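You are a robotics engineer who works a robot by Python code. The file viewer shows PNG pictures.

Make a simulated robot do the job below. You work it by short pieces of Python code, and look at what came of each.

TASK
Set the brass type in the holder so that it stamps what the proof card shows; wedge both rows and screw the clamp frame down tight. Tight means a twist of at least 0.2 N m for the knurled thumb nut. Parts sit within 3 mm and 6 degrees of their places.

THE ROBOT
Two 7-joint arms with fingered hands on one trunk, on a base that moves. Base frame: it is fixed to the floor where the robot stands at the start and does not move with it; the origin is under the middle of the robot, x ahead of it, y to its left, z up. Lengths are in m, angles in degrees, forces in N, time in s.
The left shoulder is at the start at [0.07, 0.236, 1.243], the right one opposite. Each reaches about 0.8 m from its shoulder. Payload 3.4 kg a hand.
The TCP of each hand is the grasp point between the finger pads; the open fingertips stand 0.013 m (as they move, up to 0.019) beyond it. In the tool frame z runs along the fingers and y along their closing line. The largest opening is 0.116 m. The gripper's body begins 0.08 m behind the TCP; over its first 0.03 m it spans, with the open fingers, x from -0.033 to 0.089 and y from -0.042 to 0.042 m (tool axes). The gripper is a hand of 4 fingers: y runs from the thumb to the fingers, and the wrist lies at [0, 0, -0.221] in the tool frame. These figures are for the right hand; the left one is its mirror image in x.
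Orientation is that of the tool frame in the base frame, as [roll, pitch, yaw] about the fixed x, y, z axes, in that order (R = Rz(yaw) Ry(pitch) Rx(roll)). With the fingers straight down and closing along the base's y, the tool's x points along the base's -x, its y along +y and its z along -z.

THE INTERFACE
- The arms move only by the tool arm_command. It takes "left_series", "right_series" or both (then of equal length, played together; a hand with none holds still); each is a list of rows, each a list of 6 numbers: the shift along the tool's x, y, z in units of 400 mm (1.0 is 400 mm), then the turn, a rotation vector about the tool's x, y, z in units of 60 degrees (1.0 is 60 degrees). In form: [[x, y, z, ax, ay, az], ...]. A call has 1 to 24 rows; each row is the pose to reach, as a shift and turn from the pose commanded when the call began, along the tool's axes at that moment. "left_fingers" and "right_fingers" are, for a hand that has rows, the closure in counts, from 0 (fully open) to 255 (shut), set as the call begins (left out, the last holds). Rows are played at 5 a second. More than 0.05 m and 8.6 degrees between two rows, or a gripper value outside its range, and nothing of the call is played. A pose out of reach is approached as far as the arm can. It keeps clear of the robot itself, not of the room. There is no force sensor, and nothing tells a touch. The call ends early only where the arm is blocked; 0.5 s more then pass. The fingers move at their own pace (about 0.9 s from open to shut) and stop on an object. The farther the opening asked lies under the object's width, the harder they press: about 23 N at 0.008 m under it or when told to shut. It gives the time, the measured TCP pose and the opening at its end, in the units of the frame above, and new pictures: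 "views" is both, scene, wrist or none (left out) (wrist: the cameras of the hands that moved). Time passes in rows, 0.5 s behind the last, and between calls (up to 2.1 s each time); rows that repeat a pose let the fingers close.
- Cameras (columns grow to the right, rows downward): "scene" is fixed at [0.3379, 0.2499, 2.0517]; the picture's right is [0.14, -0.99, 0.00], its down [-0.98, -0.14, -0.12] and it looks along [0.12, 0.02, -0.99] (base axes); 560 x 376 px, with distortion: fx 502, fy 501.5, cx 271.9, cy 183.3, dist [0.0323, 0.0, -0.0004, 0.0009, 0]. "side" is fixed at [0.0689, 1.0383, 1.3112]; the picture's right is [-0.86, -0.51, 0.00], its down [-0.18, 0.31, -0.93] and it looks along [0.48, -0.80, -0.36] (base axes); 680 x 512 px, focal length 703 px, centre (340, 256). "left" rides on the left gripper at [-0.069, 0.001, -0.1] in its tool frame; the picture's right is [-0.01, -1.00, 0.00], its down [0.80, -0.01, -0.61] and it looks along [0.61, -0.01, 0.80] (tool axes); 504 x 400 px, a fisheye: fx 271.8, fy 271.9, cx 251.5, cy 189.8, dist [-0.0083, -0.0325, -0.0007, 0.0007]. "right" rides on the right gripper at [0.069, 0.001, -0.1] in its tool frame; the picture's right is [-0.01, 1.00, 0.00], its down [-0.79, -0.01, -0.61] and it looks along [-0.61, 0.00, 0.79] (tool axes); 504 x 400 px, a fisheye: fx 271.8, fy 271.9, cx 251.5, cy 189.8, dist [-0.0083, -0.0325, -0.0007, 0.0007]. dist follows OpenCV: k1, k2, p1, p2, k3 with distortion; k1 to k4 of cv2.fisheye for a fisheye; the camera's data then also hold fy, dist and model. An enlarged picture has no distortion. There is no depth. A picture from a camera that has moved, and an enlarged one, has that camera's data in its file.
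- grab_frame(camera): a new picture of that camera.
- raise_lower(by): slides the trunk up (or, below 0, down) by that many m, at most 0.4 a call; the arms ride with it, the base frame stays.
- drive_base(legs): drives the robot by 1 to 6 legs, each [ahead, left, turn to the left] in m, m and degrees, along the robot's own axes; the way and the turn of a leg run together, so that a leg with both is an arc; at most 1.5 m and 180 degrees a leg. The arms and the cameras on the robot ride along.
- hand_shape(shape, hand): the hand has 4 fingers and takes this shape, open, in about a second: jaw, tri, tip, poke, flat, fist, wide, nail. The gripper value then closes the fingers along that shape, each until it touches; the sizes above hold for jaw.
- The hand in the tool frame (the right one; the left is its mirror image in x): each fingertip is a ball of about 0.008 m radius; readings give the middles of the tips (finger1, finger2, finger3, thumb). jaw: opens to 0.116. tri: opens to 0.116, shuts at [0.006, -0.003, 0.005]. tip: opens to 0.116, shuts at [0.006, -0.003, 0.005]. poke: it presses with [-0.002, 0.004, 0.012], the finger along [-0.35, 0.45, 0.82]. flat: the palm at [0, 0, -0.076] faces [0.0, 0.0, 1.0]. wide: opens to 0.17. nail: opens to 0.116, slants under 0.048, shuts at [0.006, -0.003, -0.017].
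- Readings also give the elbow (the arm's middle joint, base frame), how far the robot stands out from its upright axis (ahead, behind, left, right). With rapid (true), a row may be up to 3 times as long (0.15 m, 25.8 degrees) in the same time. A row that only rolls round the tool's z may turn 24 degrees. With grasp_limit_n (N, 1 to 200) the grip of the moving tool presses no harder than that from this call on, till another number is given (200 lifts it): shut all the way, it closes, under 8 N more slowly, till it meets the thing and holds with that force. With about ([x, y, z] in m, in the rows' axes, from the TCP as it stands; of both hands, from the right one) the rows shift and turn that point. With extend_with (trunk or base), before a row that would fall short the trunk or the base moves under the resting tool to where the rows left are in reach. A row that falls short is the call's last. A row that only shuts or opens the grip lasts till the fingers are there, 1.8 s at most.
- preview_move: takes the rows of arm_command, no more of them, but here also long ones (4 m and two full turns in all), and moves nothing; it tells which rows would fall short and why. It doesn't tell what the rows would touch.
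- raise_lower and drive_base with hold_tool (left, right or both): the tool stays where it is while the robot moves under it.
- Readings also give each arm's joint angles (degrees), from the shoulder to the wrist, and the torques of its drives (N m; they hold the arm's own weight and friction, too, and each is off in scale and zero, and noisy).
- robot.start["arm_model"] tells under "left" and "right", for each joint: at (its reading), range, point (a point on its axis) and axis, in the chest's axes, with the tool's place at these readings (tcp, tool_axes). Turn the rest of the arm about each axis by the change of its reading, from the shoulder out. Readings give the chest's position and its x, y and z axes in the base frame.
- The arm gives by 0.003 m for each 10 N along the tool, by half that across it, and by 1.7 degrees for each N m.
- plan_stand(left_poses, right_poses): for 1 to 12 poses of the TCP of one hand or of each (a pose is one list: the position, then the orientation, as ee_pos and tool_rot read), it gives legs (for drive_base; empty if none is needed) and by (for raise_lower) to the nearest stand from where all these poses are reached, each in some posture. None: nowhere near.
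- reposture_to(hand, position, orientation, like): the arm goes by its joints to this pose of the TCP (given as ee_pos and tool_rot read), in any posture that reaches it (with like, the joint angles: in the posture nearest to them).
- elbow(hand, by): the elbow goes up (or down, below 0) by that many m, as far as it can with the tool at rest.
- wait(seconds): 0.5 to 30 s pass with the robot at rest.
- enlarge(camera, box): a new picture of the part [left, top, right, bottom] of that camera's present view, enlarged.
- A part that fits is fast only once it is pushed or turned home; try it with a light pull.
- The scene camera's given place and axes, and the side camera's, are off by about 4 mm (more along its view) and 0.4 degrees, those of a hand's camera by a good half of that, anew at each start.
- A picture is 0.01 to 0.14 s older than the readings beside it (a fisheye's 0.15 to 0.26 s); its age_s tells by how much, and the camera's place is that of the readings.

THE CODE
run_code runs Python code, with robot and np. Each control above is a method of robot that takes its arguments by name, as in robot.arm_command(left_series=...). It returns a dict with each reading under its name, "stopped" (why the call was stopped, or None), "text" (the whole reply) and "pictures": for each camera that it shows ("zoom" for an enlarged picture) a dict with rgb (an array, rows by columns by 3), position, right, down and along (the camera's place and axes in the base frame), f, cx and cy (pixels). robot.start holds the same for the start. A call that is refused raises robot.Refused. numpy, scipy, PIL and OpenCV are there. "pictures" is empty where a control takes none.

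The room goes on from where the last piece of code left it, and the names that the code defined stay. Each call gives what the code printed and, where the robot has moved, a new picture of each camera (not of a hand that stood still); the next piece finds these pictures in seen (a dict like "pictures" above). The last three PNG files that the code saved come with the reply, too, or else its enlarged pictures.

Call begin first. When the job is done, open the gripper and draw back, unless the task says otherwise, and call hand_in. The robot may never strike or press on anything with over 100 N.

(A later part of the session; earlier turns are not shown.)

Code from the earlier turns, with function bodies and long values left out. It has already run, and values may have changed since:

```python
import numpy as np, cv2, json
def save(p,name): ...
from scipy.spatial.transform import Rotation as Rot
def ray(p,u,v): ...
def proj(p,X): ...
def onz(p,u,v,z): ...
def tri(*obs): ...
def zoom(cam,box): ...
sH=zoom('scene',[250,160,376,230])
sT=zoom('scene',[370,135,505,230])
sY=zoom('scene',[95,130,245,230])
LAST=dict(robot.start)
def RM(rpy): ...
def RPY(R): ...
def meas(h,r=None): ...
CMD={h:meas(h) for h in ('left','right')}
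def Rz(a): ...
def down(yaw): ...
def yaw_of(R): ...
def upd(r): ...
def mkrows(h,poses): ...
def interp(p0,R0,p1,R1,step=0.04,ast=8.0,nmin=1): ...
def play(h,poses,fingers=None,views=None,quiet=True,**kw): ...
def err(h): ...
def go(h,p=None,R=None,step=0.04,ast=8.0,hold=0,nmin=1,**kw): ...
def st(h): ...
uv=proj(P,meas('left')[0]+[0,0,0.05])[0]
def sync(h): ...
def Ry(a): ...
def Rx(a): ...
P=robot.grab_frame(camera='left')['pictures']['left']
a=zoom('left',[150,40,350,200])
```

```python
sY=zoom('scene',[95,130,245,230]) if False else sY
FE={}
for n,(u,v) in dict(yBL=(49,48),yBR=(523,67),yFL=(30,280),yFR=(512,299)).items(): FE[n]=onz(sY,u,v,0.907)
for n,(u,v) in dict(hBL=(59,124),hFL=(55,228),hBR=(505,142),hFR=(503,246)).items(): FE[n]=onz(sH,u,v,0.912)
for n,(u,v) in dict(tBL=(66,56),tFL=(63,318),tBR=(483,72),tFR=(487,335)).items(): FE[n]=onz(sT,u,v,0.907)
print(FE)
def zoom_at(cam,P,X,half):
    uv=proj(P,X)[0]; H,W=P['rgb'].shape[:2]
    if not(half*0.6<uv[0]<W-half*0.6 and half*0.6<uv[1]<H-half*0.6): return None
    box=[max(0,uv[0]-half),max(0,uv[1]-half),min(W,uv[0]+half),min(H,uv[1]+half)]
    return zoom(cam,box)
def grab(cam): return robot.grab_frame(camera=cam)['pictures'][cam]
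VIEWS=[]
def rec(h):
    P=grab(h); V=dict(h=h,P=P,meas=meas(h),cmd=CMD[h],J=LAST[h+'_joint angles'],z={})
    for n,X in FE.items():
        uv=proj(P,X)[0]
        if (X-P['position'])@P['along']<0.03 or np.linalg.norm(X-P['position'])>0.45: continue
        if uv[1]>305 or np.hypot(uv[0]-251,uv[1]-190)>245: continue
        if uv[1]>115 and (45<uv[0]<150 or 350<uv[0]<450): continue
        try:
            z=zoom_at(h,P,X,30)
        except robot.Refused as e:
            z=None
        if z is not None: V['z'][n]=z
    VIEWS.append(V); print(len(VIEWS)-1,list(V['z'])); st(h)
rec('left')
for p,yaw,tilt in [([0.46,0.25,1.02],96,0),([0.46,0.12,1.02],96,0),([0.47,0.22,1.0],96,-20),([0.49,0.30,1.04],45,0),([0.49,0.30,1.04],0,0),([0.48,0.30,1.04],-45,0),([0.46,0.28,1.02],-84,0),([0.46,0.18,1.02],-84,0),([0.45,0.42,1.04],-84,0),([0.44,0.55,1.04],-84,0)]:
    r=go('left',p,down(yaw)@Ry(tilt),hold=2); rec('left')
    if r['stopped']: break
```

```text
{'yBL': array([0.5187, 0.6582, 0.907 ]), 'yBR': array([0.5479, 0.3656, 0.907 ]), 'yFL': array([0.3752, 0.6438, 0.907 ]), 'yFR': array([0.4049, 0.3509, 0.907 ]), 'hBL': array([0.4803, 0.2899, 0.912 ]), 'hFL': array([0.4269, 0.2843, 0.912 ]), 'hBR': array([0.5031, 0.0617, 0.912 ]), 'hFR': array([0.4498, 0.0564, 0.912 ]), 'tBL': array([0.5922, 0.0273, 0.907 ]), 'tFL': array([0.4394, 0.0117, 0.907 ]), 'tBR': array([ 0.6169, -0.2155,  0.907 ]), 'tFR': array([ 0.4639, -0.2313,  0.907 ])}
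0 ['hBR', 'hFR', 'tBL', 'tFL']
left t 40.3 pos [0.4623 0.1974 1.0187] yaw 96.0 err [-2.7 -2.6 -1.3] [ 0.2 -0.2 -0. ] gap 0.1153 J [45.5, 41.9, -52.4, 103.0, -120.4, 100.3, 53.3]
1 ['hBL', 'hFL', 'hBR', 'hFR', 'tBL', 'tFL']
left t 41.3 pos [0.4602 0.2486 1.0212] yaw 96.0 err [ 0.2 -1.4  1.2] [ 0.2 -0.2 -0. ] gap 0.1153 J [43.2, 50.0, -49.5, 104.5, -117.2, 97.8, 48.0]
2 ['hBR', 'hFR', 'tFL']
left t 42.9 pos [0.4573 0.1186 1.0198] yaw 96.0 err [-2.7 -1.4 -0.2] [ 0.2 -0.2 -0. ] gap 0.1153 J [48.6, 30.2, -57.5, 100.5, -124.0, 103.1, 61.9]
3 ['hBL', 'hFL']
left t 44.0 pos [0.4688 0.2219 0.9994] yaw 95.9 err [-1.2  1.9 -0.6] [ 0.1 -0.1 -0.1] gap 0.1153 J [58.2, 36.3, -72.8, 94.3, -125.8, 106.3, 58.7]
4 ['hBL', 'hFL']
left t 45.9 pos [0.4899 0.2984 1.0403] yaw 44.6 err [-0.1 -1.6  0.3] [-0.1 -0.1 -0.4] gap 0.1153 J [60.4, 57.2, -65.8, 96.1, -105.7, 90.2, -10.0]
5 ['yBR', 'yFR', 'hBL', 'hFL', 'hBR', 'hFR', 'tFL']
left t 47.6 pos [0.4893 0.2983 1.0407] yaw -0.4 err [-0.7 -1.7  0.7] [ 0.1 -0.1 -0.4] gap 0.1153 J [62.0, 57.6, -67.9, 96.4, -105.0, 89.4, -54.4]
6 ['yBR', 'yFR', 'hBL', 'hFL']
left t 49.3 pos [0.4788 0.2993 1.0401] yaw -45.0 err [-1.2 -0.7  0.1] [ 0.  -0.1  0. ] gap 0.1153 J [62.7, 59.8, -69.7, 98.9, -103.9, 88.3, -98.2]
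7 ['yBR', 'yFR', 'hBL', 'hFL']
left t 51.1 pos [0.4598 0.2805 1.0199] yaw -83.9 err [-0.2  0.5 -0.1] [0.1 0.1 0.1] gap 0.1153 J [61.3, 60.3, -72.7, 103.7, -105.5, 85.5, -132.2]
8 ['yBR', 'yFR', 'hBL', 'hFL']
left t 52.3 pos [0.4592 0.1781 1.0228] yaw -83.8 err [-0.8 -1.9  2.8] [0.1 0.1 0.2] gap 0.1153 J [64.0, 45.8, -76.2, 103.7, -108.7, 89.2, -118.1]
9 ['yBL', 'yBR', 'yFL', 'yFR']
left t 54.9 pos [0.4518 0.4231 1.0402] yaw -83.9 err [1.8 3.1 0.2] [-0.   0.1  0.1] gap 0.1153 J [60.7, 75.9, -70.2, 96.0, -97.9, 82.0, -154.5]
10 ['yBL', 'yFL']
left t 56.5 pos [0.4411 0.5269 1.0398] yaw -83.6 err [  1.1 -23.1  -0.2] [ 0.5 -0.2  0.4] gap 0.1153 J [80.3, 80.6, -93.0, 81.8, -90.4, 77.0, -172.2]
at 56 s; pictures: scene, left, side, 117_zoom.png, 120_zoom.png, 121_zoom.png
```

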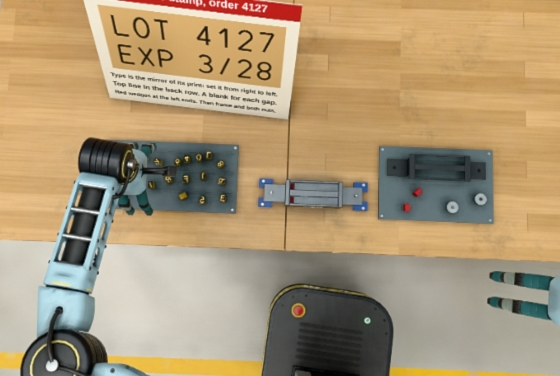

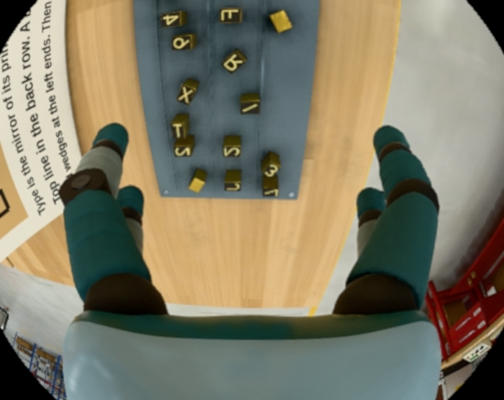

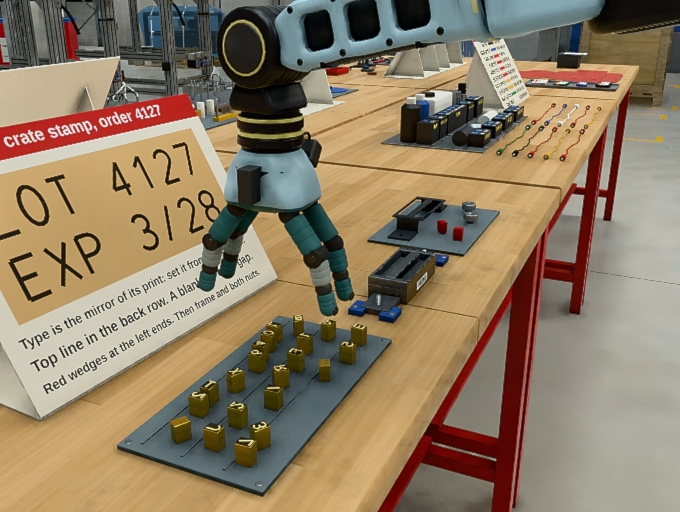

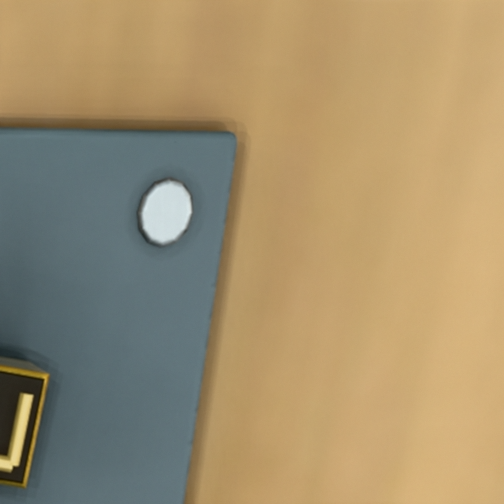

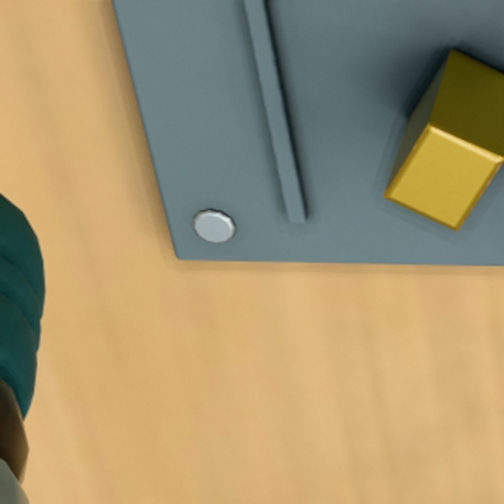

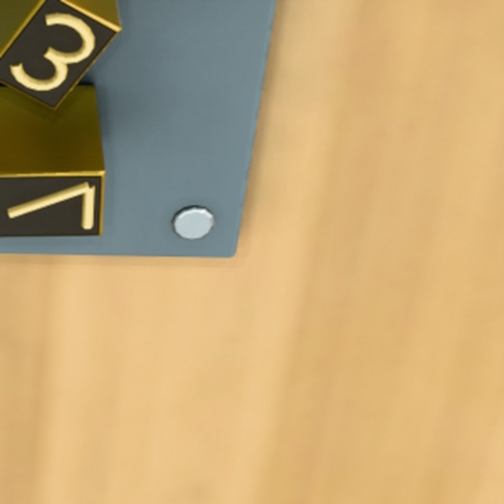

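```python
print(r['text'][:600]); print([k for k in r])
def play(h,poses,fingers=None,views=None,quiet=True,**kw):
    r=None
    for i in range(0,len(poses),20):
        ch=poses[i:i+20]
        a={h+'_series':mkrows(h,ch)}
        if fingers is not None: a[h+'_fingers']=int(round(fingers))
        if views and i+20>=len(poses): a['views']=views
        r=upd(robot.arm_command(**a,**kw))
        t=r['text']; head=t[:t.find('clock:')].strip()
        if head: print('NOTE:',head)
        CMD[h]=(np.array(ch[-1][0],float),ch[-1][1])
        e=err(h)
        if r['stopped'] or 'short' in head or np.linalg.norm(e[0])>15 or np.linalg.norm(e[1])>6:
            print('STOPPED/SHORT',r['stopped'],e); CMD[h]=meas(h); r['bad']=True; return r
    r['bad']=False
    return r
sync('left')
for p,yaw,tilt in [([0.44,0.52,1.04],-40,0),([0.46,0.58,1.04],6,0),([0.47,0.42,1.04],6,0),([0.45,0.55,1.04],96,0),([0.45,0.42,1.03],96,0),([0.43,0.42,1.04],140,0),([0.42,0.42,1.04],186,0),([0.42,0.58,1.04],186,0),([0.42,0.58,1.02],186,-20),([0.44,0.45,1.02],96,20)]:
    r=go('left',p,down(yaw)@Ry(tilt),hold=2)
    if r['bad']: break
    rec('left')
```

```text
clock: 56.5
left_ee_pos: [0.4411, 0.5269, 1.0398]
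left_tool_rot: [179.7, -0.5, 96.4]
left_finger_gap: 0.1153
left_shape: jaw
left_fingertips: [[-0.0188, 0.0662, 0.0049], [0.0191, 0.0663, 0.0052], [0.0195, -0.0661, 0.0046], [-0.019, -0.0659, 0.0046]]
left_joint angles: [80.3, 80.6, -93.0, 81.8, -90.4, 77.0, -172.2]
left_joint torques: [5.52, 1.54, 6.38, -0.28, -0.02, -0.02, 0.02]
left_elbow: [0.1422, 0.503, 1.3263]
left hand out of reach, approached as far as the arm can: row 4 (row 4: joint 7 at its end (1 is at the shoulder); short by 0.024 m and 1.0 degrees)
right_ee_pos: [0.3288, -0.1527, 1
['stopped', 'text', 'clock', 'left_ee_pos', 'left_tool_rot', 'left_finger_gap', 'left_shape', 'left_fingertips', 'left_joint angles', 'left_joint torques', 'left_elbow', 'left hand out of reach, approached as far as the arm can', 'right_ee_pos', 'right_tool_rot', 'right_finger_gap', 'right_shape', 'right_fingertips', 'right_joint angles', 'right_joint torques', 'right_elbow', "left joints allow a turn about the tool's z of", 'trunk travel left (down, up)', 'robot x, y, heading', 'stands out', 'chest position', 'chest axes', 'pictures']
11 ['yFL', 'yFR']
left t 58.1 pos [0.4398 0.5181 1.041 ] yaw -40.2 err [-0.2 -1.9  1. ] [-0.   0.3 -0.2] gap 0.1153 J [78.5, 80.7, -90.8, 82.9, -90.3, 77.9, -127.9]
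12 ['yBL', 'yFL', 'hBL', 'hFL']
left t 59.8 pos [0.4606 0.5788 1.04  ] yaw 5.9 err [ 0.6 -1.2  0. ] [-0.2  0.2 -0.1] gap 0.1153 J [79.0, 73.5, -91.4, 62.3, -87.1, 78.0, -95.7]
13 ['yFR', 'hBL']
left t 61.6 pos [0.4685 0.4199 1.0432] yaw 5.7 err [-1.5 -0.1  3.2] [-0.  -0.  -0.3] gap 0.1153 J [78.4, 72.9, -89.7, 91.7, -93.9, 79.3, -65.2]
14 ['yBR', 'yFR', 'hBL', 'hFL']
left t 64.5 pos [0.4502 0.5489 1.0414] yaw 96.1 err [ 0.2 -1.1  1.4] [-0.1  0.1  0.1] gap 0.1153 J [78.8, 78.0, -90.9, 73.9, -88.9, 77.9, 1.8]
15 ['yBR', 'yFR', 'hBL', 'hFL']
left t 65.8 pos [0.4491 0.4173 1.0323] yaw 95.9 err [-0.9 -2.7  2.3] [ 0.3  0.1 -0.1] gap 0.1153 J [76.9, 76.1, -91.0, 96.3, -95.0, 76.7, 26.8]
16 ['yBR', 'yFR', 'hBL', 'hFL']
left t 67.5 pos [0.4298 0.417  1.0429] yaw 139.8 err [-0.2 -3.   2.9] [ 0.1 -0.1 -0.2] gap 0.1153 J [75.3, 80.4, -88.4, 101.9, -95.3, 77.8, 71.8]
17 ['yBR', 'yFL', 'yFR', 'hFL']
left t 69.2 pos [0.4185 0.418  1.0416] yaw -174.2 err [-1.5 -2.   1.6] [-0.1 -0.  -0.2] gap 0.1153 J [73.0, 82.3, -86.3, 103.9, -95.4, 77.8, 118.0]
18 ['yBL', 'yFL', 'yFR', 'hBL']
left t 71.0 pos [0.4229 0.5803 1.0412] yaw -174.4 err [2.9 0.3 1.2] [-0.1  0.2 -0.4] gap 0.1153 J [70.6, 82.2, -83.1, 73.2, -88.8, 77.5, 86.4]
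19 ['yBL', 'yFL', 'yFR']
left t 72.2 pos [0.4219 0.5803 1.0221] yaw -174.2 err [1.9 0.3 2.1] [-0.3  0.1 -0.2] gap 0.1153 J [74.0, 59.0, -89.5, 38.9, -89.7, 94.6, 75.4]
20 ['yBR', 'yFR', 'hBL', 'hFL']
left t 75.3 pos [0.4398 0.448  1.0215] yaw 95.8 err [-0.2 -2.   1.5] [-0.   0.1 -0.2] gap 0.1153 J [64.2, 80.0, -81.3, 81.4, -71.0, 71.4, 0.6]
at 75 s; pictures: scene, left, side, 175_zoom.png, 176_zoom.png, 177_zoom.png
```

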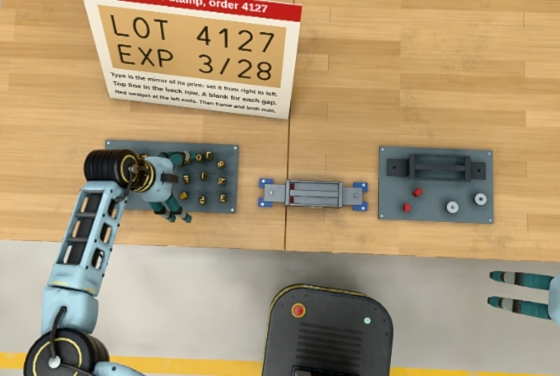

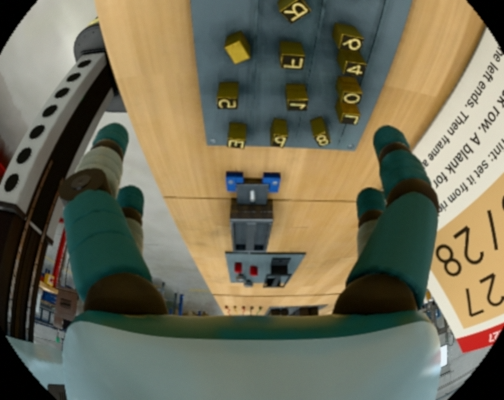

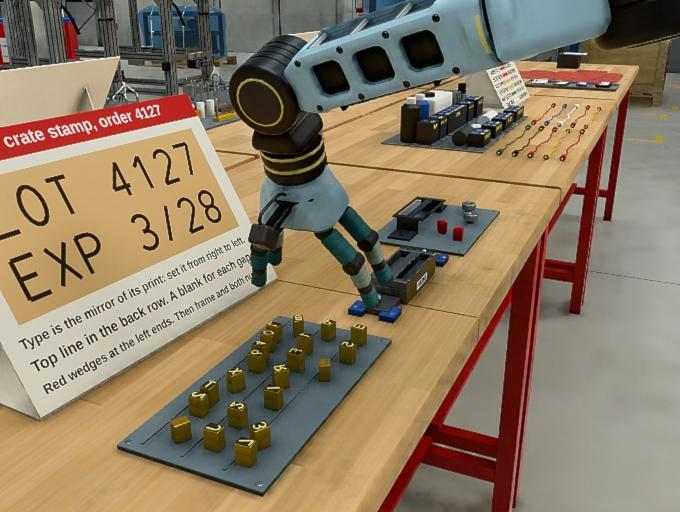

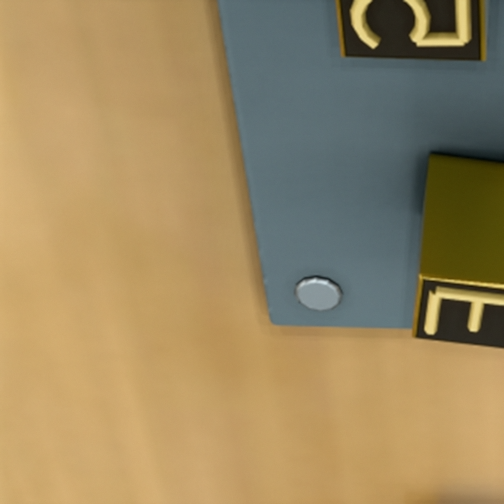

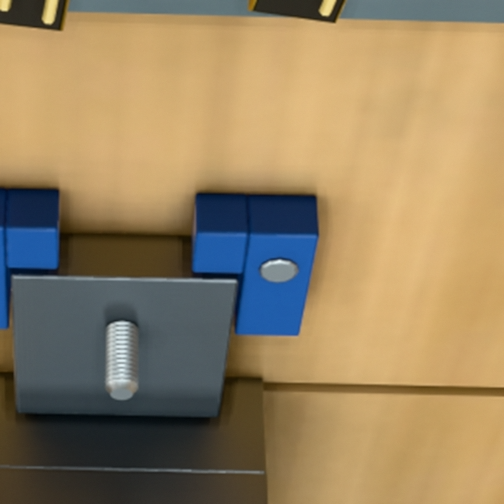

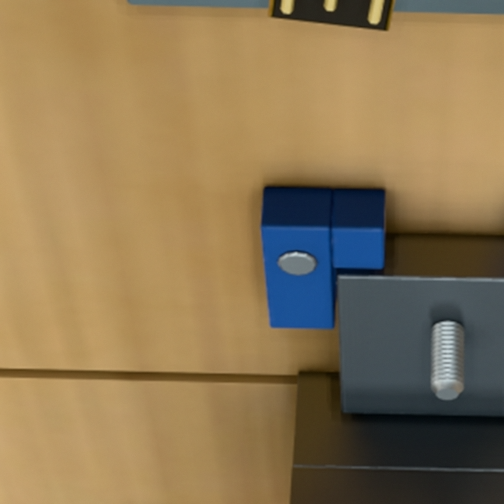

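```python
def play(h,poses,fingers=None,views=None,quiet=True,**kw):
    r=None
    for i in range(0,len(poses),20):
        ch=poses[i:i+20]
        a={h+'_series':mkrows(h,ch)}
        if fingers is not None: a[h+'_fingers']=int(round(fingers))
        if views and i+20>=len(poses): a['views']=views
        r=upd(robot.arm_command(**a,**kw))
        odd=[k for k in r if k not in robot.start and 'joints allow' not in k]
        for k in odd: print('NOTE:',k,r[k])
        CMD[h]=(np.array(ch[-1][0],float),ch[-1][1])
        e=err(h)
        if r['stopped'] or any('reach' in k for k in odd) or np.linalg.norm(e[0])>15 or np.linalg.norm(e[1])>6:
            print('STOPPED/SHORT',r['stopped'],e); CMD[h]=meas(h); r['bad']=True; return r
    r['bad']=False
    return r
def ortho(P,c,z,half,res,yaw=0):
    # picture: up = +x (turned by yaw), right = -y
    hx,hy=(half,half) if np.isscalar(half) else half
    nx=int(round(2*hx/res)); ny=int(round(2*hy/res))
    a=(hx-(np.arange(nx)+0.5)*res); b=(hy-(np.arange(ny)+0.5)*res)
    A,B=np.meshgrid(a,b,indexing='ij'); R=Rz(yaw)
    X=np.stack([c[0]+R[0,0]*A+R[0,1]*B,c[1]+R[1,0]*A+R[1,1]*B,np.full(A.shape,z)],-1)
    uv=proj(P,X.reshape(-1,3)).reshape(nx,ny,2).astype(np.float32)
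    return cv2.remap(P['rgb'],uv[...,0]-PXO,uv[...,1]-PXO,cv2.INTER_CUBIC),X
PXO=0.0
def find_screw(P,X0,half=0.013,res=0.0001):
    im,X=ortho(P,X0,X0[2],half,res)
    g=cv2.GaussianBlur(im.astype(np.float32),(0,0),1.5)
    # red channel: the screw is brighter than the blue-grey ground
    ch=g[...,0]
    best=None
    for rad in (31,33,35,37):
        yy,xx=np.mgrid[-46:47,-46:47]; rr=np.hypot(xx,yy)
        k=((rr<rad-1)&(rr>rad-7)).astype(np.float32); k/=k.sum()
        k2=((rr>rad+1)&(rr<rad+7)).astype(np.float32); k2/=k2.sum()
        s=cv2.filter2D(ch,-1,k-k2)
        s[:40]=s[-40:]=0; s[:,:40]=s[:,-40:]=0
        wood=cv2.filter2D(((g[...,0]-g[...,2])>25).astype(np.float32),-1,(rr<rad).astype(np.float32)/(rr<rad).sum())
        s[wood>0.1]=0
        i,j=np.unravel_index(s.argmax(),s.shape)
        if best is None or s[i,j]>best[0]: best=(s[i,j],i,j,rad)
    sc,i,j,rad=best
    vis=im.copy(); cv2.circle(vis,(int(j),int(i)),rad,(255,0,0),1)
    return proj(P,X[i,j])[0],sc,rad,vis,X[i,j]
def mosaic(ims,n,sz=None):
    if sz: ims=[cv2.resize(i,sz,interpolation=cv2.INTER_AREA) for i in ims]
    ims=list(ims)+[np.zeros_like(ims[0])]*((-len(ims))%n)
    return np.vstack([np.hstack(ims[i:i+n]) for i in range(0,len(ims),n)])
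OBS=[];vs=[]
for vi,V in enumerate(VIEWS):
    for n,z in V['z'].items():
        uv,sc,rad,vis,Xh=find_screw(z,FE[n]+[0.003,0.003,0])
        cv2.putText(vis,f'{len(OBS)} {n} {sc:.0f}',(2,24),0,0.8,(255,255,0),2)
        OBS.append((vi,n,z,uv,sc)); vs.append(vis)
save(mosaic(vs,12,(130,130)),'z0.png')
```

```text
at 75 s; pictures: z0.png
```

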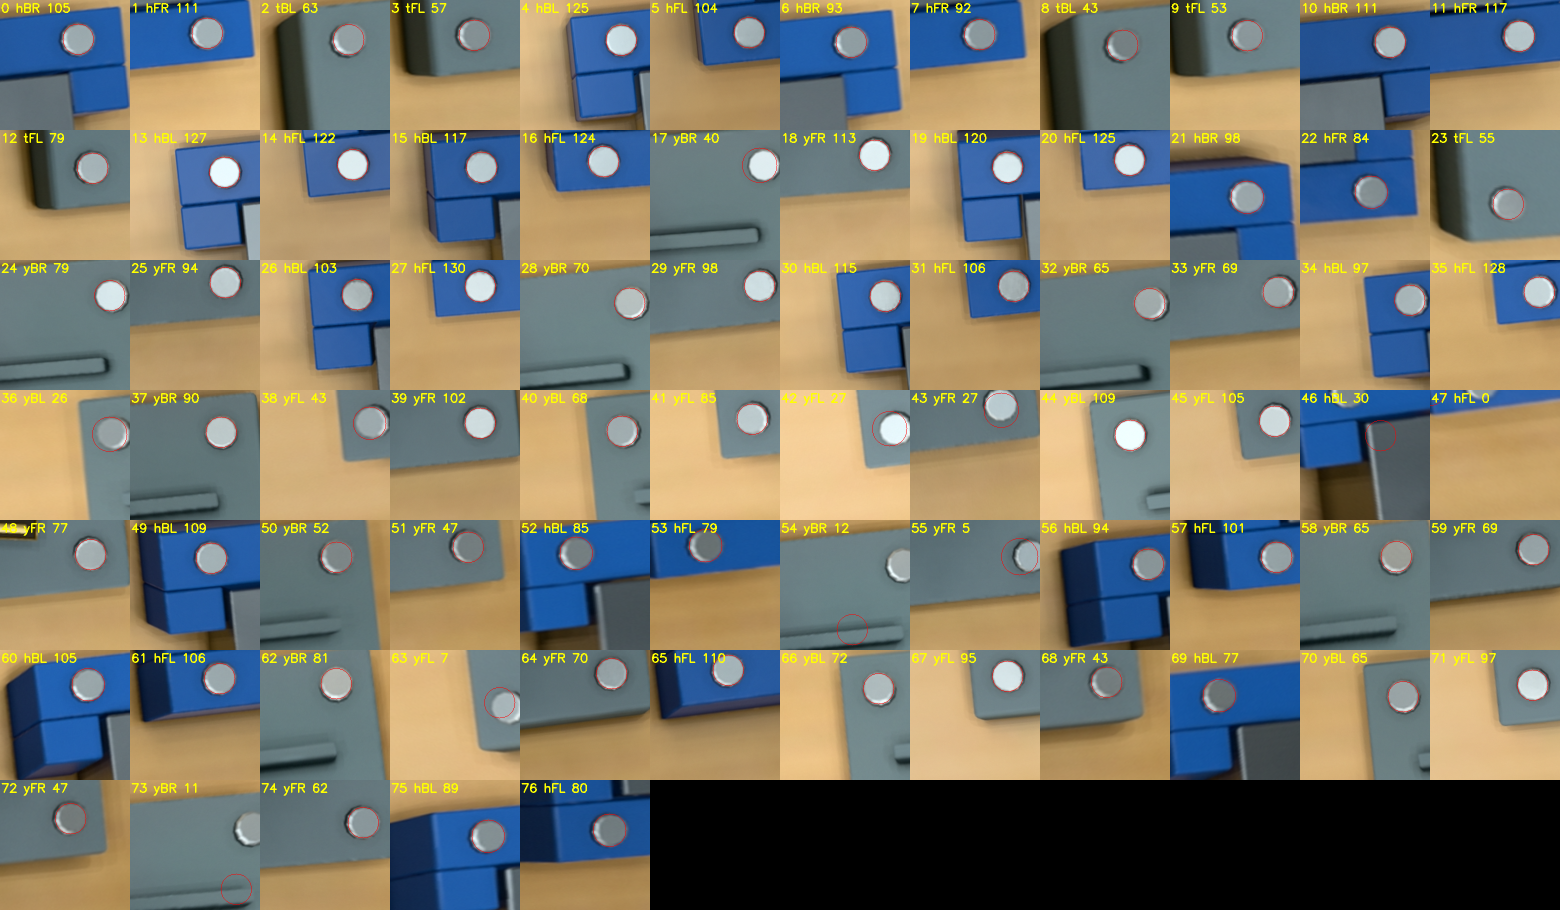

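```python
from scipy.optimize import least_squares
OBS=[]
for vi,V in enumerate(VIEWS):
    for n,z in V['z'].items():
        uv,sc,rad,vis,Xh=find_screw(z,FE[n]+[0.008,-0.003,0],half=0.014)
        if sc>38: OBS.append((vi,n,z,uv,sc))
print(len(OBS))
def camR(P): 
    M=np.stack([P['right'],P['down'],P['along']],1); u,s,vt=np.linalg.svd(M); return u@vt
def setpose(P,p,R):
    Q=dict(P); Q['position']=p; Q['right'],Q['down'],Q['along']=R[:,0],R[:,1],R[:,2]; return Q
def corr(P,c):
    R=camR(P); return setpose(P,np.array(P['position'])+R@c[:3],R@Rot.from_rotvec(c[3:6]).as_matrix())
names=sorted({o[1] for o in OBS})
def fit(mode,sp=0.0007,sr=0.002):
    nv=len(VIEWS)
    def unpack(x): return x[:6],{n:x[6+3*i:9+3*i] for i,n in enumerate(names)},x[6+3*len(names):].reshape(nv,6)
    base=[]
    for vi,n,z,uv,sc in OBS:
        V=VIEWS[vi]
        if mode=='cmd':
            pm,Rm=V['meas']; pc,Rc=V['cmd']; D=Rc@Rm.T
            z=setpose(z,pc+D@(z['position']-pm),D@camR(z))
        z={k:v for k,v in z.items() if k!='rgb'}
        base.append((vi,n,z,camR(z),uv))
    def res(x):
        c,F,E=unpack(x); out=[]; Rc=Rot.from_rotvec(c[3:]).as_matrix(); RE=Rot.from_rotvec(E[:,3:]).as_matrix()
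        for vi,n,z,R,uv in base:
            pt=VIEWS[vi]['meas'][0]
            p=pt+E[vi,:3]+RE[vi]@(z['position']+R@c[:3]-pt); R2=RE[vi]@R@Rc
            q=R2.T@(F[n]-p)
            out+=[(q[0]/q[2]-(uv[0]-z['cx'])/z['f'])*q[2]/0.0002,(q[1]/q[2]-(uv[1]-z['cy'])/z['f'])*q[2]/0.0002]
        return np.r_[out,(E[:,:3]/sp).ravel(),(E[:,3:]/sr).ravel(),c[:3]/0.003,c[3:]/0.005]
    x0=np.r_[np.zeros(6),np.concatenate([FE[n]+[0.008,-0.003,0] for n in names]),np.zeros(nv*6)]
    s=least_squares(res,x0,loss='soft_l1',x_scale=0.001)
    c,F,E=unpack(s.x); print(mode,'cost',s.cost,'mount',c[:3]*1000,np.degrees(c[3:]),'obs rms',np.sqrt(np.mean(s.fun[:2*len(OBS)]**2))*0.2)
    return c,F,E
for mode in ['meas','cmd']:
    c,F,E=fit(mode,0.001,0.003)
    for n in F: print(n,F[n])
    for vi in range(len(VIEWS)): print(vi,(E[vi,:3]*1000).round(1),np.degrees(E[vi,3:]).round(2),((VIEWS[vi]['meas'][0]-VIEWS[vi]['cmd'][0])*1000).round(1))
```

```text
77
meas cost 63.90946136388372 mount [ 0.7803  2.65   -5.8954] [ 0.0175 -0.146   0.0656] obs rms 0.06949133864079834
hBL [0.4891 0.2864 0.9126]
hBR [0.5116 0.0588 0.9137]
hFL [0.4359 0.2812 0.9126]
hFR [0.4585 0.0535 0.9136]
tBL [0.6008 0.024  0.9107]
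tFL [0.4475 0.0088 0.9105]
yBL [0.528  0.6546 0.9096]
yBR [0.5573 0.3619 0.9094]
yFL [0.3846 0.6403 0.9096]
yFR [0.4138 0.3476 0.9093]
0 [-0.3 -0.6 -0.3] [ 0.01  0.04 -0.02] [-2.7 -2.6 -1.3]
1 [-0.3  0.4  0.4] [-0.1  -0.    0.02] [ 0.2 -1.4  1.2]
2 [-0.2  0.2 -0.3] [0.02 0.02 0.03] [-2.7 -1.4 -0.2]
3 [ 0.2 -0.7 -0.2] [-0.03 -0.01 -0.01] [-1.2  1.9 -0.6]
4 [ 0.3 -0.8 -0. ] [-0.04  0.01  0.44] [-0.1 -1.6  0.3]
5 [0.2 0.4 0.3] [ 0.11 -0.03  1.37] [-0.7 -1.7  0.7]
6 [-0.2 -0.1  1.3] [ 0.03 -0.05  1.05] [-1.2 -0.7  0.1]
7 [-0.4  0.6  1.4] [ 0.03  0.04 -0.07] [-0.2  0.5 -0.1]
8 [ 0.1 -0.3  0.1] [-0.03  0.01  0.  ] [-0.8 -1.9  2.8]
9 [ 0.5  0.2 -0.3] [ 0.05 -0.03 -0.01] [1.8 3.1 0.2]
10 [ 0.1 -0.4  0.1] [-0.02  0.   -0.03] [  1.1 -23.1  -0.2]
11 [-0.4  1.3 -0.3] [ 0.03  0.02 -0.99] [-0.2 -1.9  1. ]
12 [-0.8 -0.8  0.3] [-0.13  0.02 -1.15] [ 0.6 -1.2  0. ]
13 [ 0.3  0.  -0.2] [ 0.01 -0.02  0.02] [-1.5 -0.1  3.2]
14 [-0.1 -0.5 -0.1] [-0.12 -0.05 -0.26] [ 0.2 -1.1  1.4]
15 [ 0.6  5.2 -0.4] [ 0.09 -0.06  0.04] [-0.9 -2.7  2.3]
16 [ 0.2  1.  -1.1] [ 0.07 -0.06 -0.62] [-0.2 -3.   2.9]
17 [ 0.3 -0.4 -0.4] [ 0.08  0.03 -1.38] [-1.5 -2.   1.6]
18 [-0.3 -1.   0.5] [-0.1   0.    0.11] [2.9 0.3 1.2]
19 [-0.1 -0.2  0.3] [-0.11  0.03  0.04] [1.9 0.3 2.1]
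20 [ 0.3  0.9 -0.2] [0.17 0.12 1.12] [-0.2 -2.   1.5]
cmd cost 102.80792716382787 mount [ 0.3999  1.269  -3.6912] [ 0.0148 -0.0247 -0.1064] obs rms 0.0838988814828286
hBL [0.4899 0.2872 0.9083]
hBR [0.5137 0.0595 0.9106]
hFL [0.4366 0.2818 0.9083]
hFR [0.4605 0.0539 0.9105]
tBL [0.6028 0.0257 0.9081]
tFL [0.4496 0.0088 0.9074]
yBL [0.5269 0.6559 0.9063]
yBR [0.5579 0.3631 0.905 ]
yFL [0.3834 0.6407 0.9063]
yFR [0.4143 0.3481 0.905 ]
0 [-1.  -1.3 -1.5] [ 0.05  0.08 -0.06] [-2.7 -2.6 -1.3]
1 [1.1 0.5 0.6] [-0.11 -0.11  0.11] [ 0.2 -1.4  1.2]
2 [-0.7  0.2 -0.5] [0.03 0.05 0.03] [-2.7 -1.4 -0.2]
3 [ 0.4  1.1 -0.9] [ 0.01 -0.02 -0.03] [-1.2  1.9 -0.6]
4 [ 1.5 -1.2 -0.4] [-0.05 -0.04  0.25] [-0.1 -1.6  0.3]
5 [ 0.8 -0.  -0.2] [-0.03 -0.07  1.04] [-0.7 -1.7  0.7]
6 [-0.2 -0.3  0.1] [-0.02 -0.09  1.12] [-1.2 -0.7  0.1]
7 [-0.2  1.6  0. ] [0.01 0.06 0.02] [-0.2  0.5 -0.1]
8 [-0.1 -1.6  1.2] [0.02 0.   0.12] [-0.8 -1.9  2.8]
9 [ 2.   3.4 -1.2] [0.14 0.01 0.17] [1.8 3.1 0.2]
10 [  0.1 -21.7   0.3] [-0.03 -0.32  0.31] [  1.1 -23.1  -0.2]
11 [-1.7  0.4 -0.3] [-0.02  0.05 -0.99] [-0.2 -1.9  1. ]
12 [-1.  -1.8 -0.2] [-0.13  0.07 -1.17] [ 0.6 -1.2  0. ]
13 [-0.8  0.6  1.1] [-0.02  0.02 -0.16] [-1.5 -0.1  3.2]
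14 [-0.2 -0.2 -0. ] [-0.22  0.03 -0.13] [ 0.2 -1.1  1.4]
15 [-0.3  4.2  0. ] [ 0.15 -0.01 -0.  ] [-0.9 -2.7  2.3]
16 [ 0.1 -0.4  0.2] [-0.02 -0.09 -0.83] [-0.2 -3.   2.9]
17 [-1.5 -1.7  0.1] [ 0.04  0.1  -1.52] [-1.5 -2.   1.6]
18 [ 1.  -0.3  0.6] [-0.07 -0.03 -0.19] [2.9 0.3 1.2]
19 [1.3 0.4 1.5] [-0.22 -0.   -0.03] [1.9 0.3 2.1]
20 [ 0.2  1.1 -0.4] [0.16 0.16 0.93] [-0.2 -2.   1.5]
at 75 s; pictures: none, as the robot has not moved
```

```python
FE={n:(F[n] if n in F else FE[n]+[0.009,-0.003,0.003]) for n in FE}
c,F,E=None,None,None
for n in FE: FE[n][2]=0.9095 if n[0]!='h' else 0.9125
def wait(s=0.6): return upd(robot.wait(seconds=s))
VIEWS=[]
def rec(h):
    wait(0.7)
    P=grab(h); V=dict(h=h,P=P,meas=meas(h),cmd=CMD[h],J=LAST[h+'_joint angles'],z={})
    for n,X in FE.items():
        uv=proj(P,X)[0]
        if (X-P['position'])@P['along']<0.03 or np.linalg.norm(X-P['position'])>0.42: continue
        if uv[1]>305 or np.hypot(uv[0]-251,uv[1]-190)>245: continue
        if uv[1]>115 and (45<uv[0]<150 or 350<uv[0]<450): continue
        try: z=zoom_at(h,P,X,30)
        except robot.Refused as e: z=None
        if z is not None: V['z'][n]=z
    VIEWS.append(V)
rec('left')
for p,yaw,tilt in [([0.42,0.58,1.02],186,-20),([0.42,0.58,1.04],186,0),([0.42,0.42,1.04],186,0),([0.43,0.42,1.04],140,0),([0.45,0.42,1.03],96,0),([0.45,0.55,1.04],96,0),([0.47,0.42,1.04],6,0),([0.46,0.58,1.04],6,0),([0.44,0.52,1.04],-40,0),([0.45,0.42,1.04],-80,0),([0.46,0.28,1.02],-84,0),([0.46,0.18,1.02],-84,0),([0.48,0.30,1.04],-45,0),([0.49,0.30,1.04],0,0),([0.49,0.30,1.04],45,0),([0.46,0.25,1.02],96,0),([0.46,0.27,0.98],96,0),([0.46,0.27,0.98],96,20),([0.47,0.22,1.0],96,-20),([0.47,0.12,1.0],96,0),([0.47,0.10,0.98],96,20),([0.47,0.19,1.10],96,0)]:
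    r=go('left',p,down(yaw)@Ry(tilt))
    if r['bad']: break
    rec('left')
def detect():
    global OBS,names
    OBS=[]
    for vi,V in enumerate(VIEWS):
        for n,z in V['z'].items():
            uv,sc,rad,vis,Xh=find_screw(z,FE[n],half=0.014)
            if sc>38: OBS.append((vi,n,z,uv,sc))
    names=sorted({o[1] for o in OBS}); print(len(OBS))
detect()
for mode in ['meas','cmd']:
    c,F,E=fit(mode,0.001,0.003)
    for n in F: print(n,F[n])
    for vi in range(len(VIEWS)): print(vi,(E[vi,:3]*1000).round(1),np.degrees(E[vi,3:]).round(2),((VIEWS[vi]['meas'][0]-VIEWS[vi]['cmd'][0])*1000).round(1))
save(grab('left'),'z0.png')
```

```text
85
meas cost 11.202528120549603 mount [ 0.5131  0.6227 -3.1451] [-0.     -0.0669 -0.045 ] obs rms 0.03079794837018129
hBL [0.489  0.2865 0.9091]
hBR [0.512  0.0585 0.9096]
hFL [0.4358 0.2811 0.9091]
hFR [0.4588 0.053  0.9095]
tBL [0.6012 0.0237 0.9064]
tFL [0.4479 0.0082 0.9064]
yBL [0.5277 0.6547 0.9059]
yBR [0.5571 0.362  0.9061]
yFL [0.3842 0.6403 0.906 ]
yFR [0.4137 0.3475 0.906 ]
0 [0.6 0.1 0.2] [-0.01 -0.03  0.08] [-0.3 -1.8  1.4]
1 [ 0.3 -0.2  0.3] [-0.07 -0.01  0.06] [ 2.1 -4.6  1.1]
2 [-0.7 -0.1  0.6] [ 0.02  0.03 -0.07] [-0.7 -2.3  1.2]
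3 [-0.2  0.1 -0.3] [-0.03  0.08 -0.04] [ 0.6 -2.8  2.1]
4 [ 0.4 -0.5  0.2] [-0.05 -0.04 -0.05] [ 0.3 -2.  -0.3]
5 [0.8 0.9 0.7] [-0.03 -0.07  0.06] [ 0.6 -2.7  0.7]
6 [ 0.6 -0.9  0.2] [-0.04 -0.02  0.08] [ 1.9 -2.7  0.3]
7 [-0.4  0.5 -0.1] [ 0.04  0.02 -0.04] [ 0.5 -1.7  1.6]
8 [-0.3  0.2  0.3] [-0.    0.03 -0.01] [ 2.  -3.2  0.2]
9 [-0.6  0.  -0.3] [-0.01  0.03 -0.03] [ 1.2 -2.   2.1]
10 [ 0.2 -0.1 -0.3] [-0.02  0.   -0.03] [-2.1 -3.1  0.2]
11 [ 0.5 -0.4 -0. ] [-0.03 -0.04  0.02] [ 1.1 -1.1  4.8]
12 [-0.7  0.4  0.5] [ 0.07 -0.02  0.05] [-1.2 -3.2  3.5]
13 [ 0.5 -0.3 -0.2] [-0.03 -0.02 -0.07] [-2.4 -5.3  0.1]
14 [-0.2 -0.2  0.8] [-0.02 -0.   -0.08] [-0.3 -2.6  1.1]
15 [-0.1  0.4 -0. ] [-0.04 -0.04  0.06] [-0.6 -2.8  1.2]
16 [-0.3  0.1 -0.6] [0.03 0.02 0.01] [-0.1 -1.5  2.4]
17 [-0.2 -0.5 -0.5] [0.03 0.01 0.1 ] [-1.7 -0.3  3.1]
18 [ 0.   0.8 -1.2] [ 0.03  0.   -0.05] [-1.  -0.4  2.1]
19 [-0.5  0.2  0.1] [ 0.01  0.03 -0.01] [-0.7 -3.   2.3]
20 [ 1.4 -0.3 -0.3] [ 0.01 -0.06  0.01] [ 0.1 -4.3  4.1]
21 [-0.6 -0.2 -0.1] [-0.02  0.02 -0.01] [-2.4 -1.9  2.8]
22 [-0.   0.1  0.2] [-0.02  0.06  0.01] [-0.2 -4.9 -0.5]
cmd cost 43.04445059069405 mount [ 0.3612  1.7853 -4.7852] [ 0.0019  0.0547 -0.1299] obs rms 0.04283595412777188
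hBL [0.4899 0.2891 0.9094]
hBR [0.5145 0.0617 0.9101]
hFL [0.4367 0.2834 0.9092]
hFR [0.4615 0.056  0.9099]
tBL [0.6041 0.0275 0.9071]
tFL [0.4508 0.0112 0.9067]
yBL [0.5264 0.6582 0.9059]
yBR [0.5576 0.3652 0.9065]
yFL [0.3827 0.6429 0.9058]
yFR [0.4141 0.3498 0.9062]
0 [0.3 0.1 0.5] [-0.02 -0.    0.15] [-0.3 -1.8  1.4]
1 [ 0.9 -2.2 -0. ] [-0.09 -0.05  0.17] [ 2.1 -4.6  1.1]
2 [-2.7  0.3  0.2] [ 0.03  0.17 -0.14] [-0.7 -2.3  1.2]
3 [ 0.3 -0.1  0.3] [ 0.04 -0.01 -0.03] [ 0.6 -2.8  2.1]
4 [-0.2 -0.6 -1.5] [-0.05  0.1  -0.11] [ 0.3 -2.  -0.3]
5 [1.1 0.5 0.5] [-0.04 -0.06  0.06] [ 0.6 -2.7  0.7]
6 [ 1.7 -0.9 -0.4] [-0.02 -0.09  0.09] [ 1.9 -2.7  0.3]
7 [-0.4  1.7 -0.2] [0.1  0.05 0.01] [ 0.5 -1.7  1.6]
8 [ 0.2  0.2 -0.9] [ 0.1  -0.02  0.01] [ 2.  -3.2  0.2]
9 [0.4 1.1 0. ] [ 0.16 -0.02  0.08] [ 1.2 -2.   2.1]
10 [-1.7 -0.5 -1.6] [-0.09  0.05 -0.01] [-2.1 -3.1  0.2]
11 [2.3 0.8 2.6] [ 0.06 -0.05  0.04] [ 1.1 -1.1  4.8]
12 [-0.6 -0.3  2. ] [ 0.11 -0.02  0.05] [-1.2 -3.2  3.5]
13 [-1.1 -2.9 -1.4] [-0.15  0.05 -0.29] [-2.4 -5.3  0.1]
14 [-0.3 -0.3  0.5] [-0.06  0.06 -0.15] [-0.3 -2.6  1.1]
15 [ 0.   0.6 -0.5] [ 0.06 -0.01  0.13] [-0.6 -2.8  1.2]
16 [ 0.1  1.1 -0.5] [ 0.16  0.01 -0.08] [-0.1 -1.5  2.4]
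17 [-1.3  1.6  0.8] [ 0.23  0.02 -0.  ] [-1.7 -0.3  3.1]
18 [-0.3  2.2 -0.6] [-0.04 -0.1   0.  ] [-1.  -0.4  2.1]
19 [-0.7  0.1  0.3] [0.02 0.02 0.05] [-0.7 -3.   2.3]
20 [ 3.6 -1.7  0.8] [-0.05 -0.06  0.04] [ 0.1 -4.3  4.1]
21 [-0.7 -0.3  0.7] [-0.05  0.02 -0.03] [-2.4 -1.9  2.8]
22 [ 1.  -1.8 -1.2] [-0.03 -0.04 -0.01] [-0.2 -4.9 -0.5]
at 128 s; pictures: scene, left, side, z0.png
```

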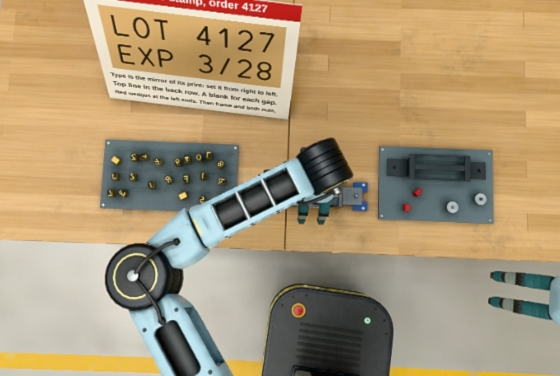

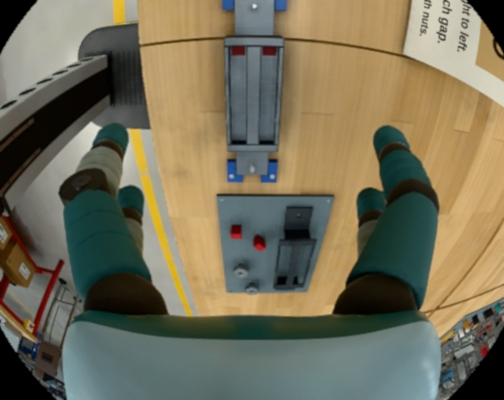

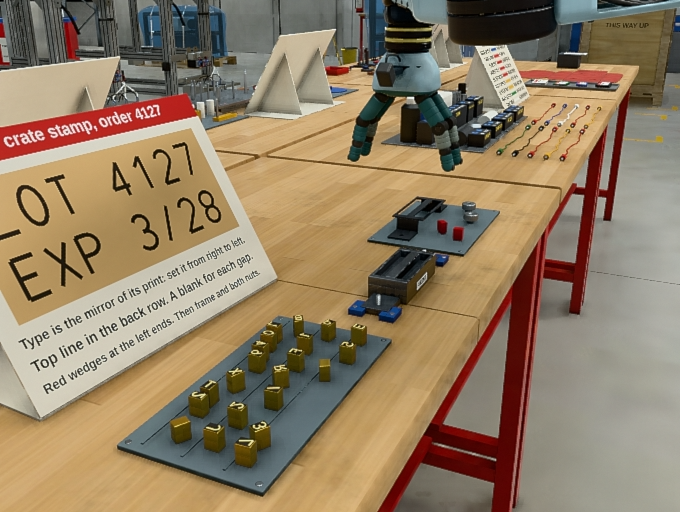

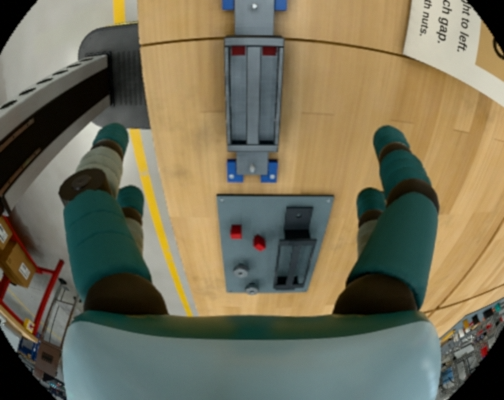

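```python
c,F,E=fit('meas',0.0005,0.001)
CAL={'left':c.copy()}
for n in F: FE[n]=F[n].copy()
# fixed cameras
def calfix(cam,ns):
    P=grab(cam); ob=[]; vs=[]
    for n in ns:
        Pc=corr(P,CAL.get(cam,np.zeros(6)))
        z=zoom_at(cam,Pc,FE[n],45 if cam=='scene' else 55)
        if z is None: continue
        zc=corr(z,CAL.get(cam,np.zeros(6)))
        uv,sc,rad,vis,Xh=find_screw(zc,FE[n],half=0.02 if cam not in CAL else 0.008)
        cv2.putText(vis,f'{n} {sc:.0f}',(2,24),0,0.8,(255,255,0),2); vs.append(vis)
        if sc>25: ob.append((n,z,uv))
    def res(x):
        return np.r_[np.concatenate([(proj(corr(z,x),FE[n])[0]-uv)/z['f']/0.0003 for n,z,uv in ob]),x[:3]/0.005,x[3:]/0.007]
    s=least_squares(res,np.zeros(6),loss='soft_l1',x_scale=0.001); CAL[cam]=s.x
    print(cam,s.x[:3]*1000,np.degrees(s.x[3:]),(s.fun[:-6]*0.3).round(1))
    return vs
r=go('left',[0.33,0.33,1.10],down(96)); wait()
ns=[n for n in FE if n in F]
v1=calfix('scene',ns); v1=calfix('scene',ns); 
save(mosaic(v1,10,(130,130)),'z0.png')
HY=5.76; HC=np.array([0.4739,0.1698,0.0])
def H2W(u,v,z): return np.array([HC[0],HC[1],0])+Rz(HY)@np.array([u,v,0])+[0,0,z]
def W2H(X): 
    q=Rz(-HY)@(np.array(X)-[HC[0],HC[1],0]); return q
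def cz(cam,box): return corr(zoom(cam,box),CAL[cam])
def cg(cam): return corr(grab(cam),CAL[cam])
def look(cam,X,half):
    P=cg(cam); z=zoom_at(cam,P,X,half); return corr(z,CAL[cam]) if z is not None else None
HV=[]
for (u,v,z),yaw,tilt in [((0,-0.05,0.985),90,-15),((0.0,0.0,0.985),90,10),((-0.02,0.0,0.99),0,0)]:
    r=go('left',H2W(u,v,z),down(HY+yaw)@Ry(tilt)); wait()
    HV.append([look('left',H2W(0,vv,0.93),50) for vv in (0.04,0,-0.04)])
save(mosaic([p['rgb'] if p else np.zeros((504,504,3),np.uint8) for r_ in HV for p in r_],3,(504,504)),'z1.png')
```

```text
meas cost 32.72794996563835 mount [ 0.5162  0.8339 -3.471 ] [ 0.0024 -0.0752 -0.0416] obs rms 0.05600267205441894
scene [ 3.2964 -2.9883  1.876 ] [0.2507 0.0675 0.0017] [ 0.1 -0.   0.   0.  -0.1  0.  -0.   0.1  0.1  0.   0.2 -0.  -0.2 -0.  -0.  -0.   0.   0.   0.1  0. ]
scene [ 3.1356 -3.2273  1.8364] [0.2383 0.0741 0.0004] [ 0.1 -0.1  0.1  0.  -0.1  0.  -0.   0.   0.1  0.   0.1  0.  -0.1 -0.1 -0.  -0.1 -0.   0.   0.   0. ]
at 139 s; pictures: scene, left, side, z0.png, z1.png
```

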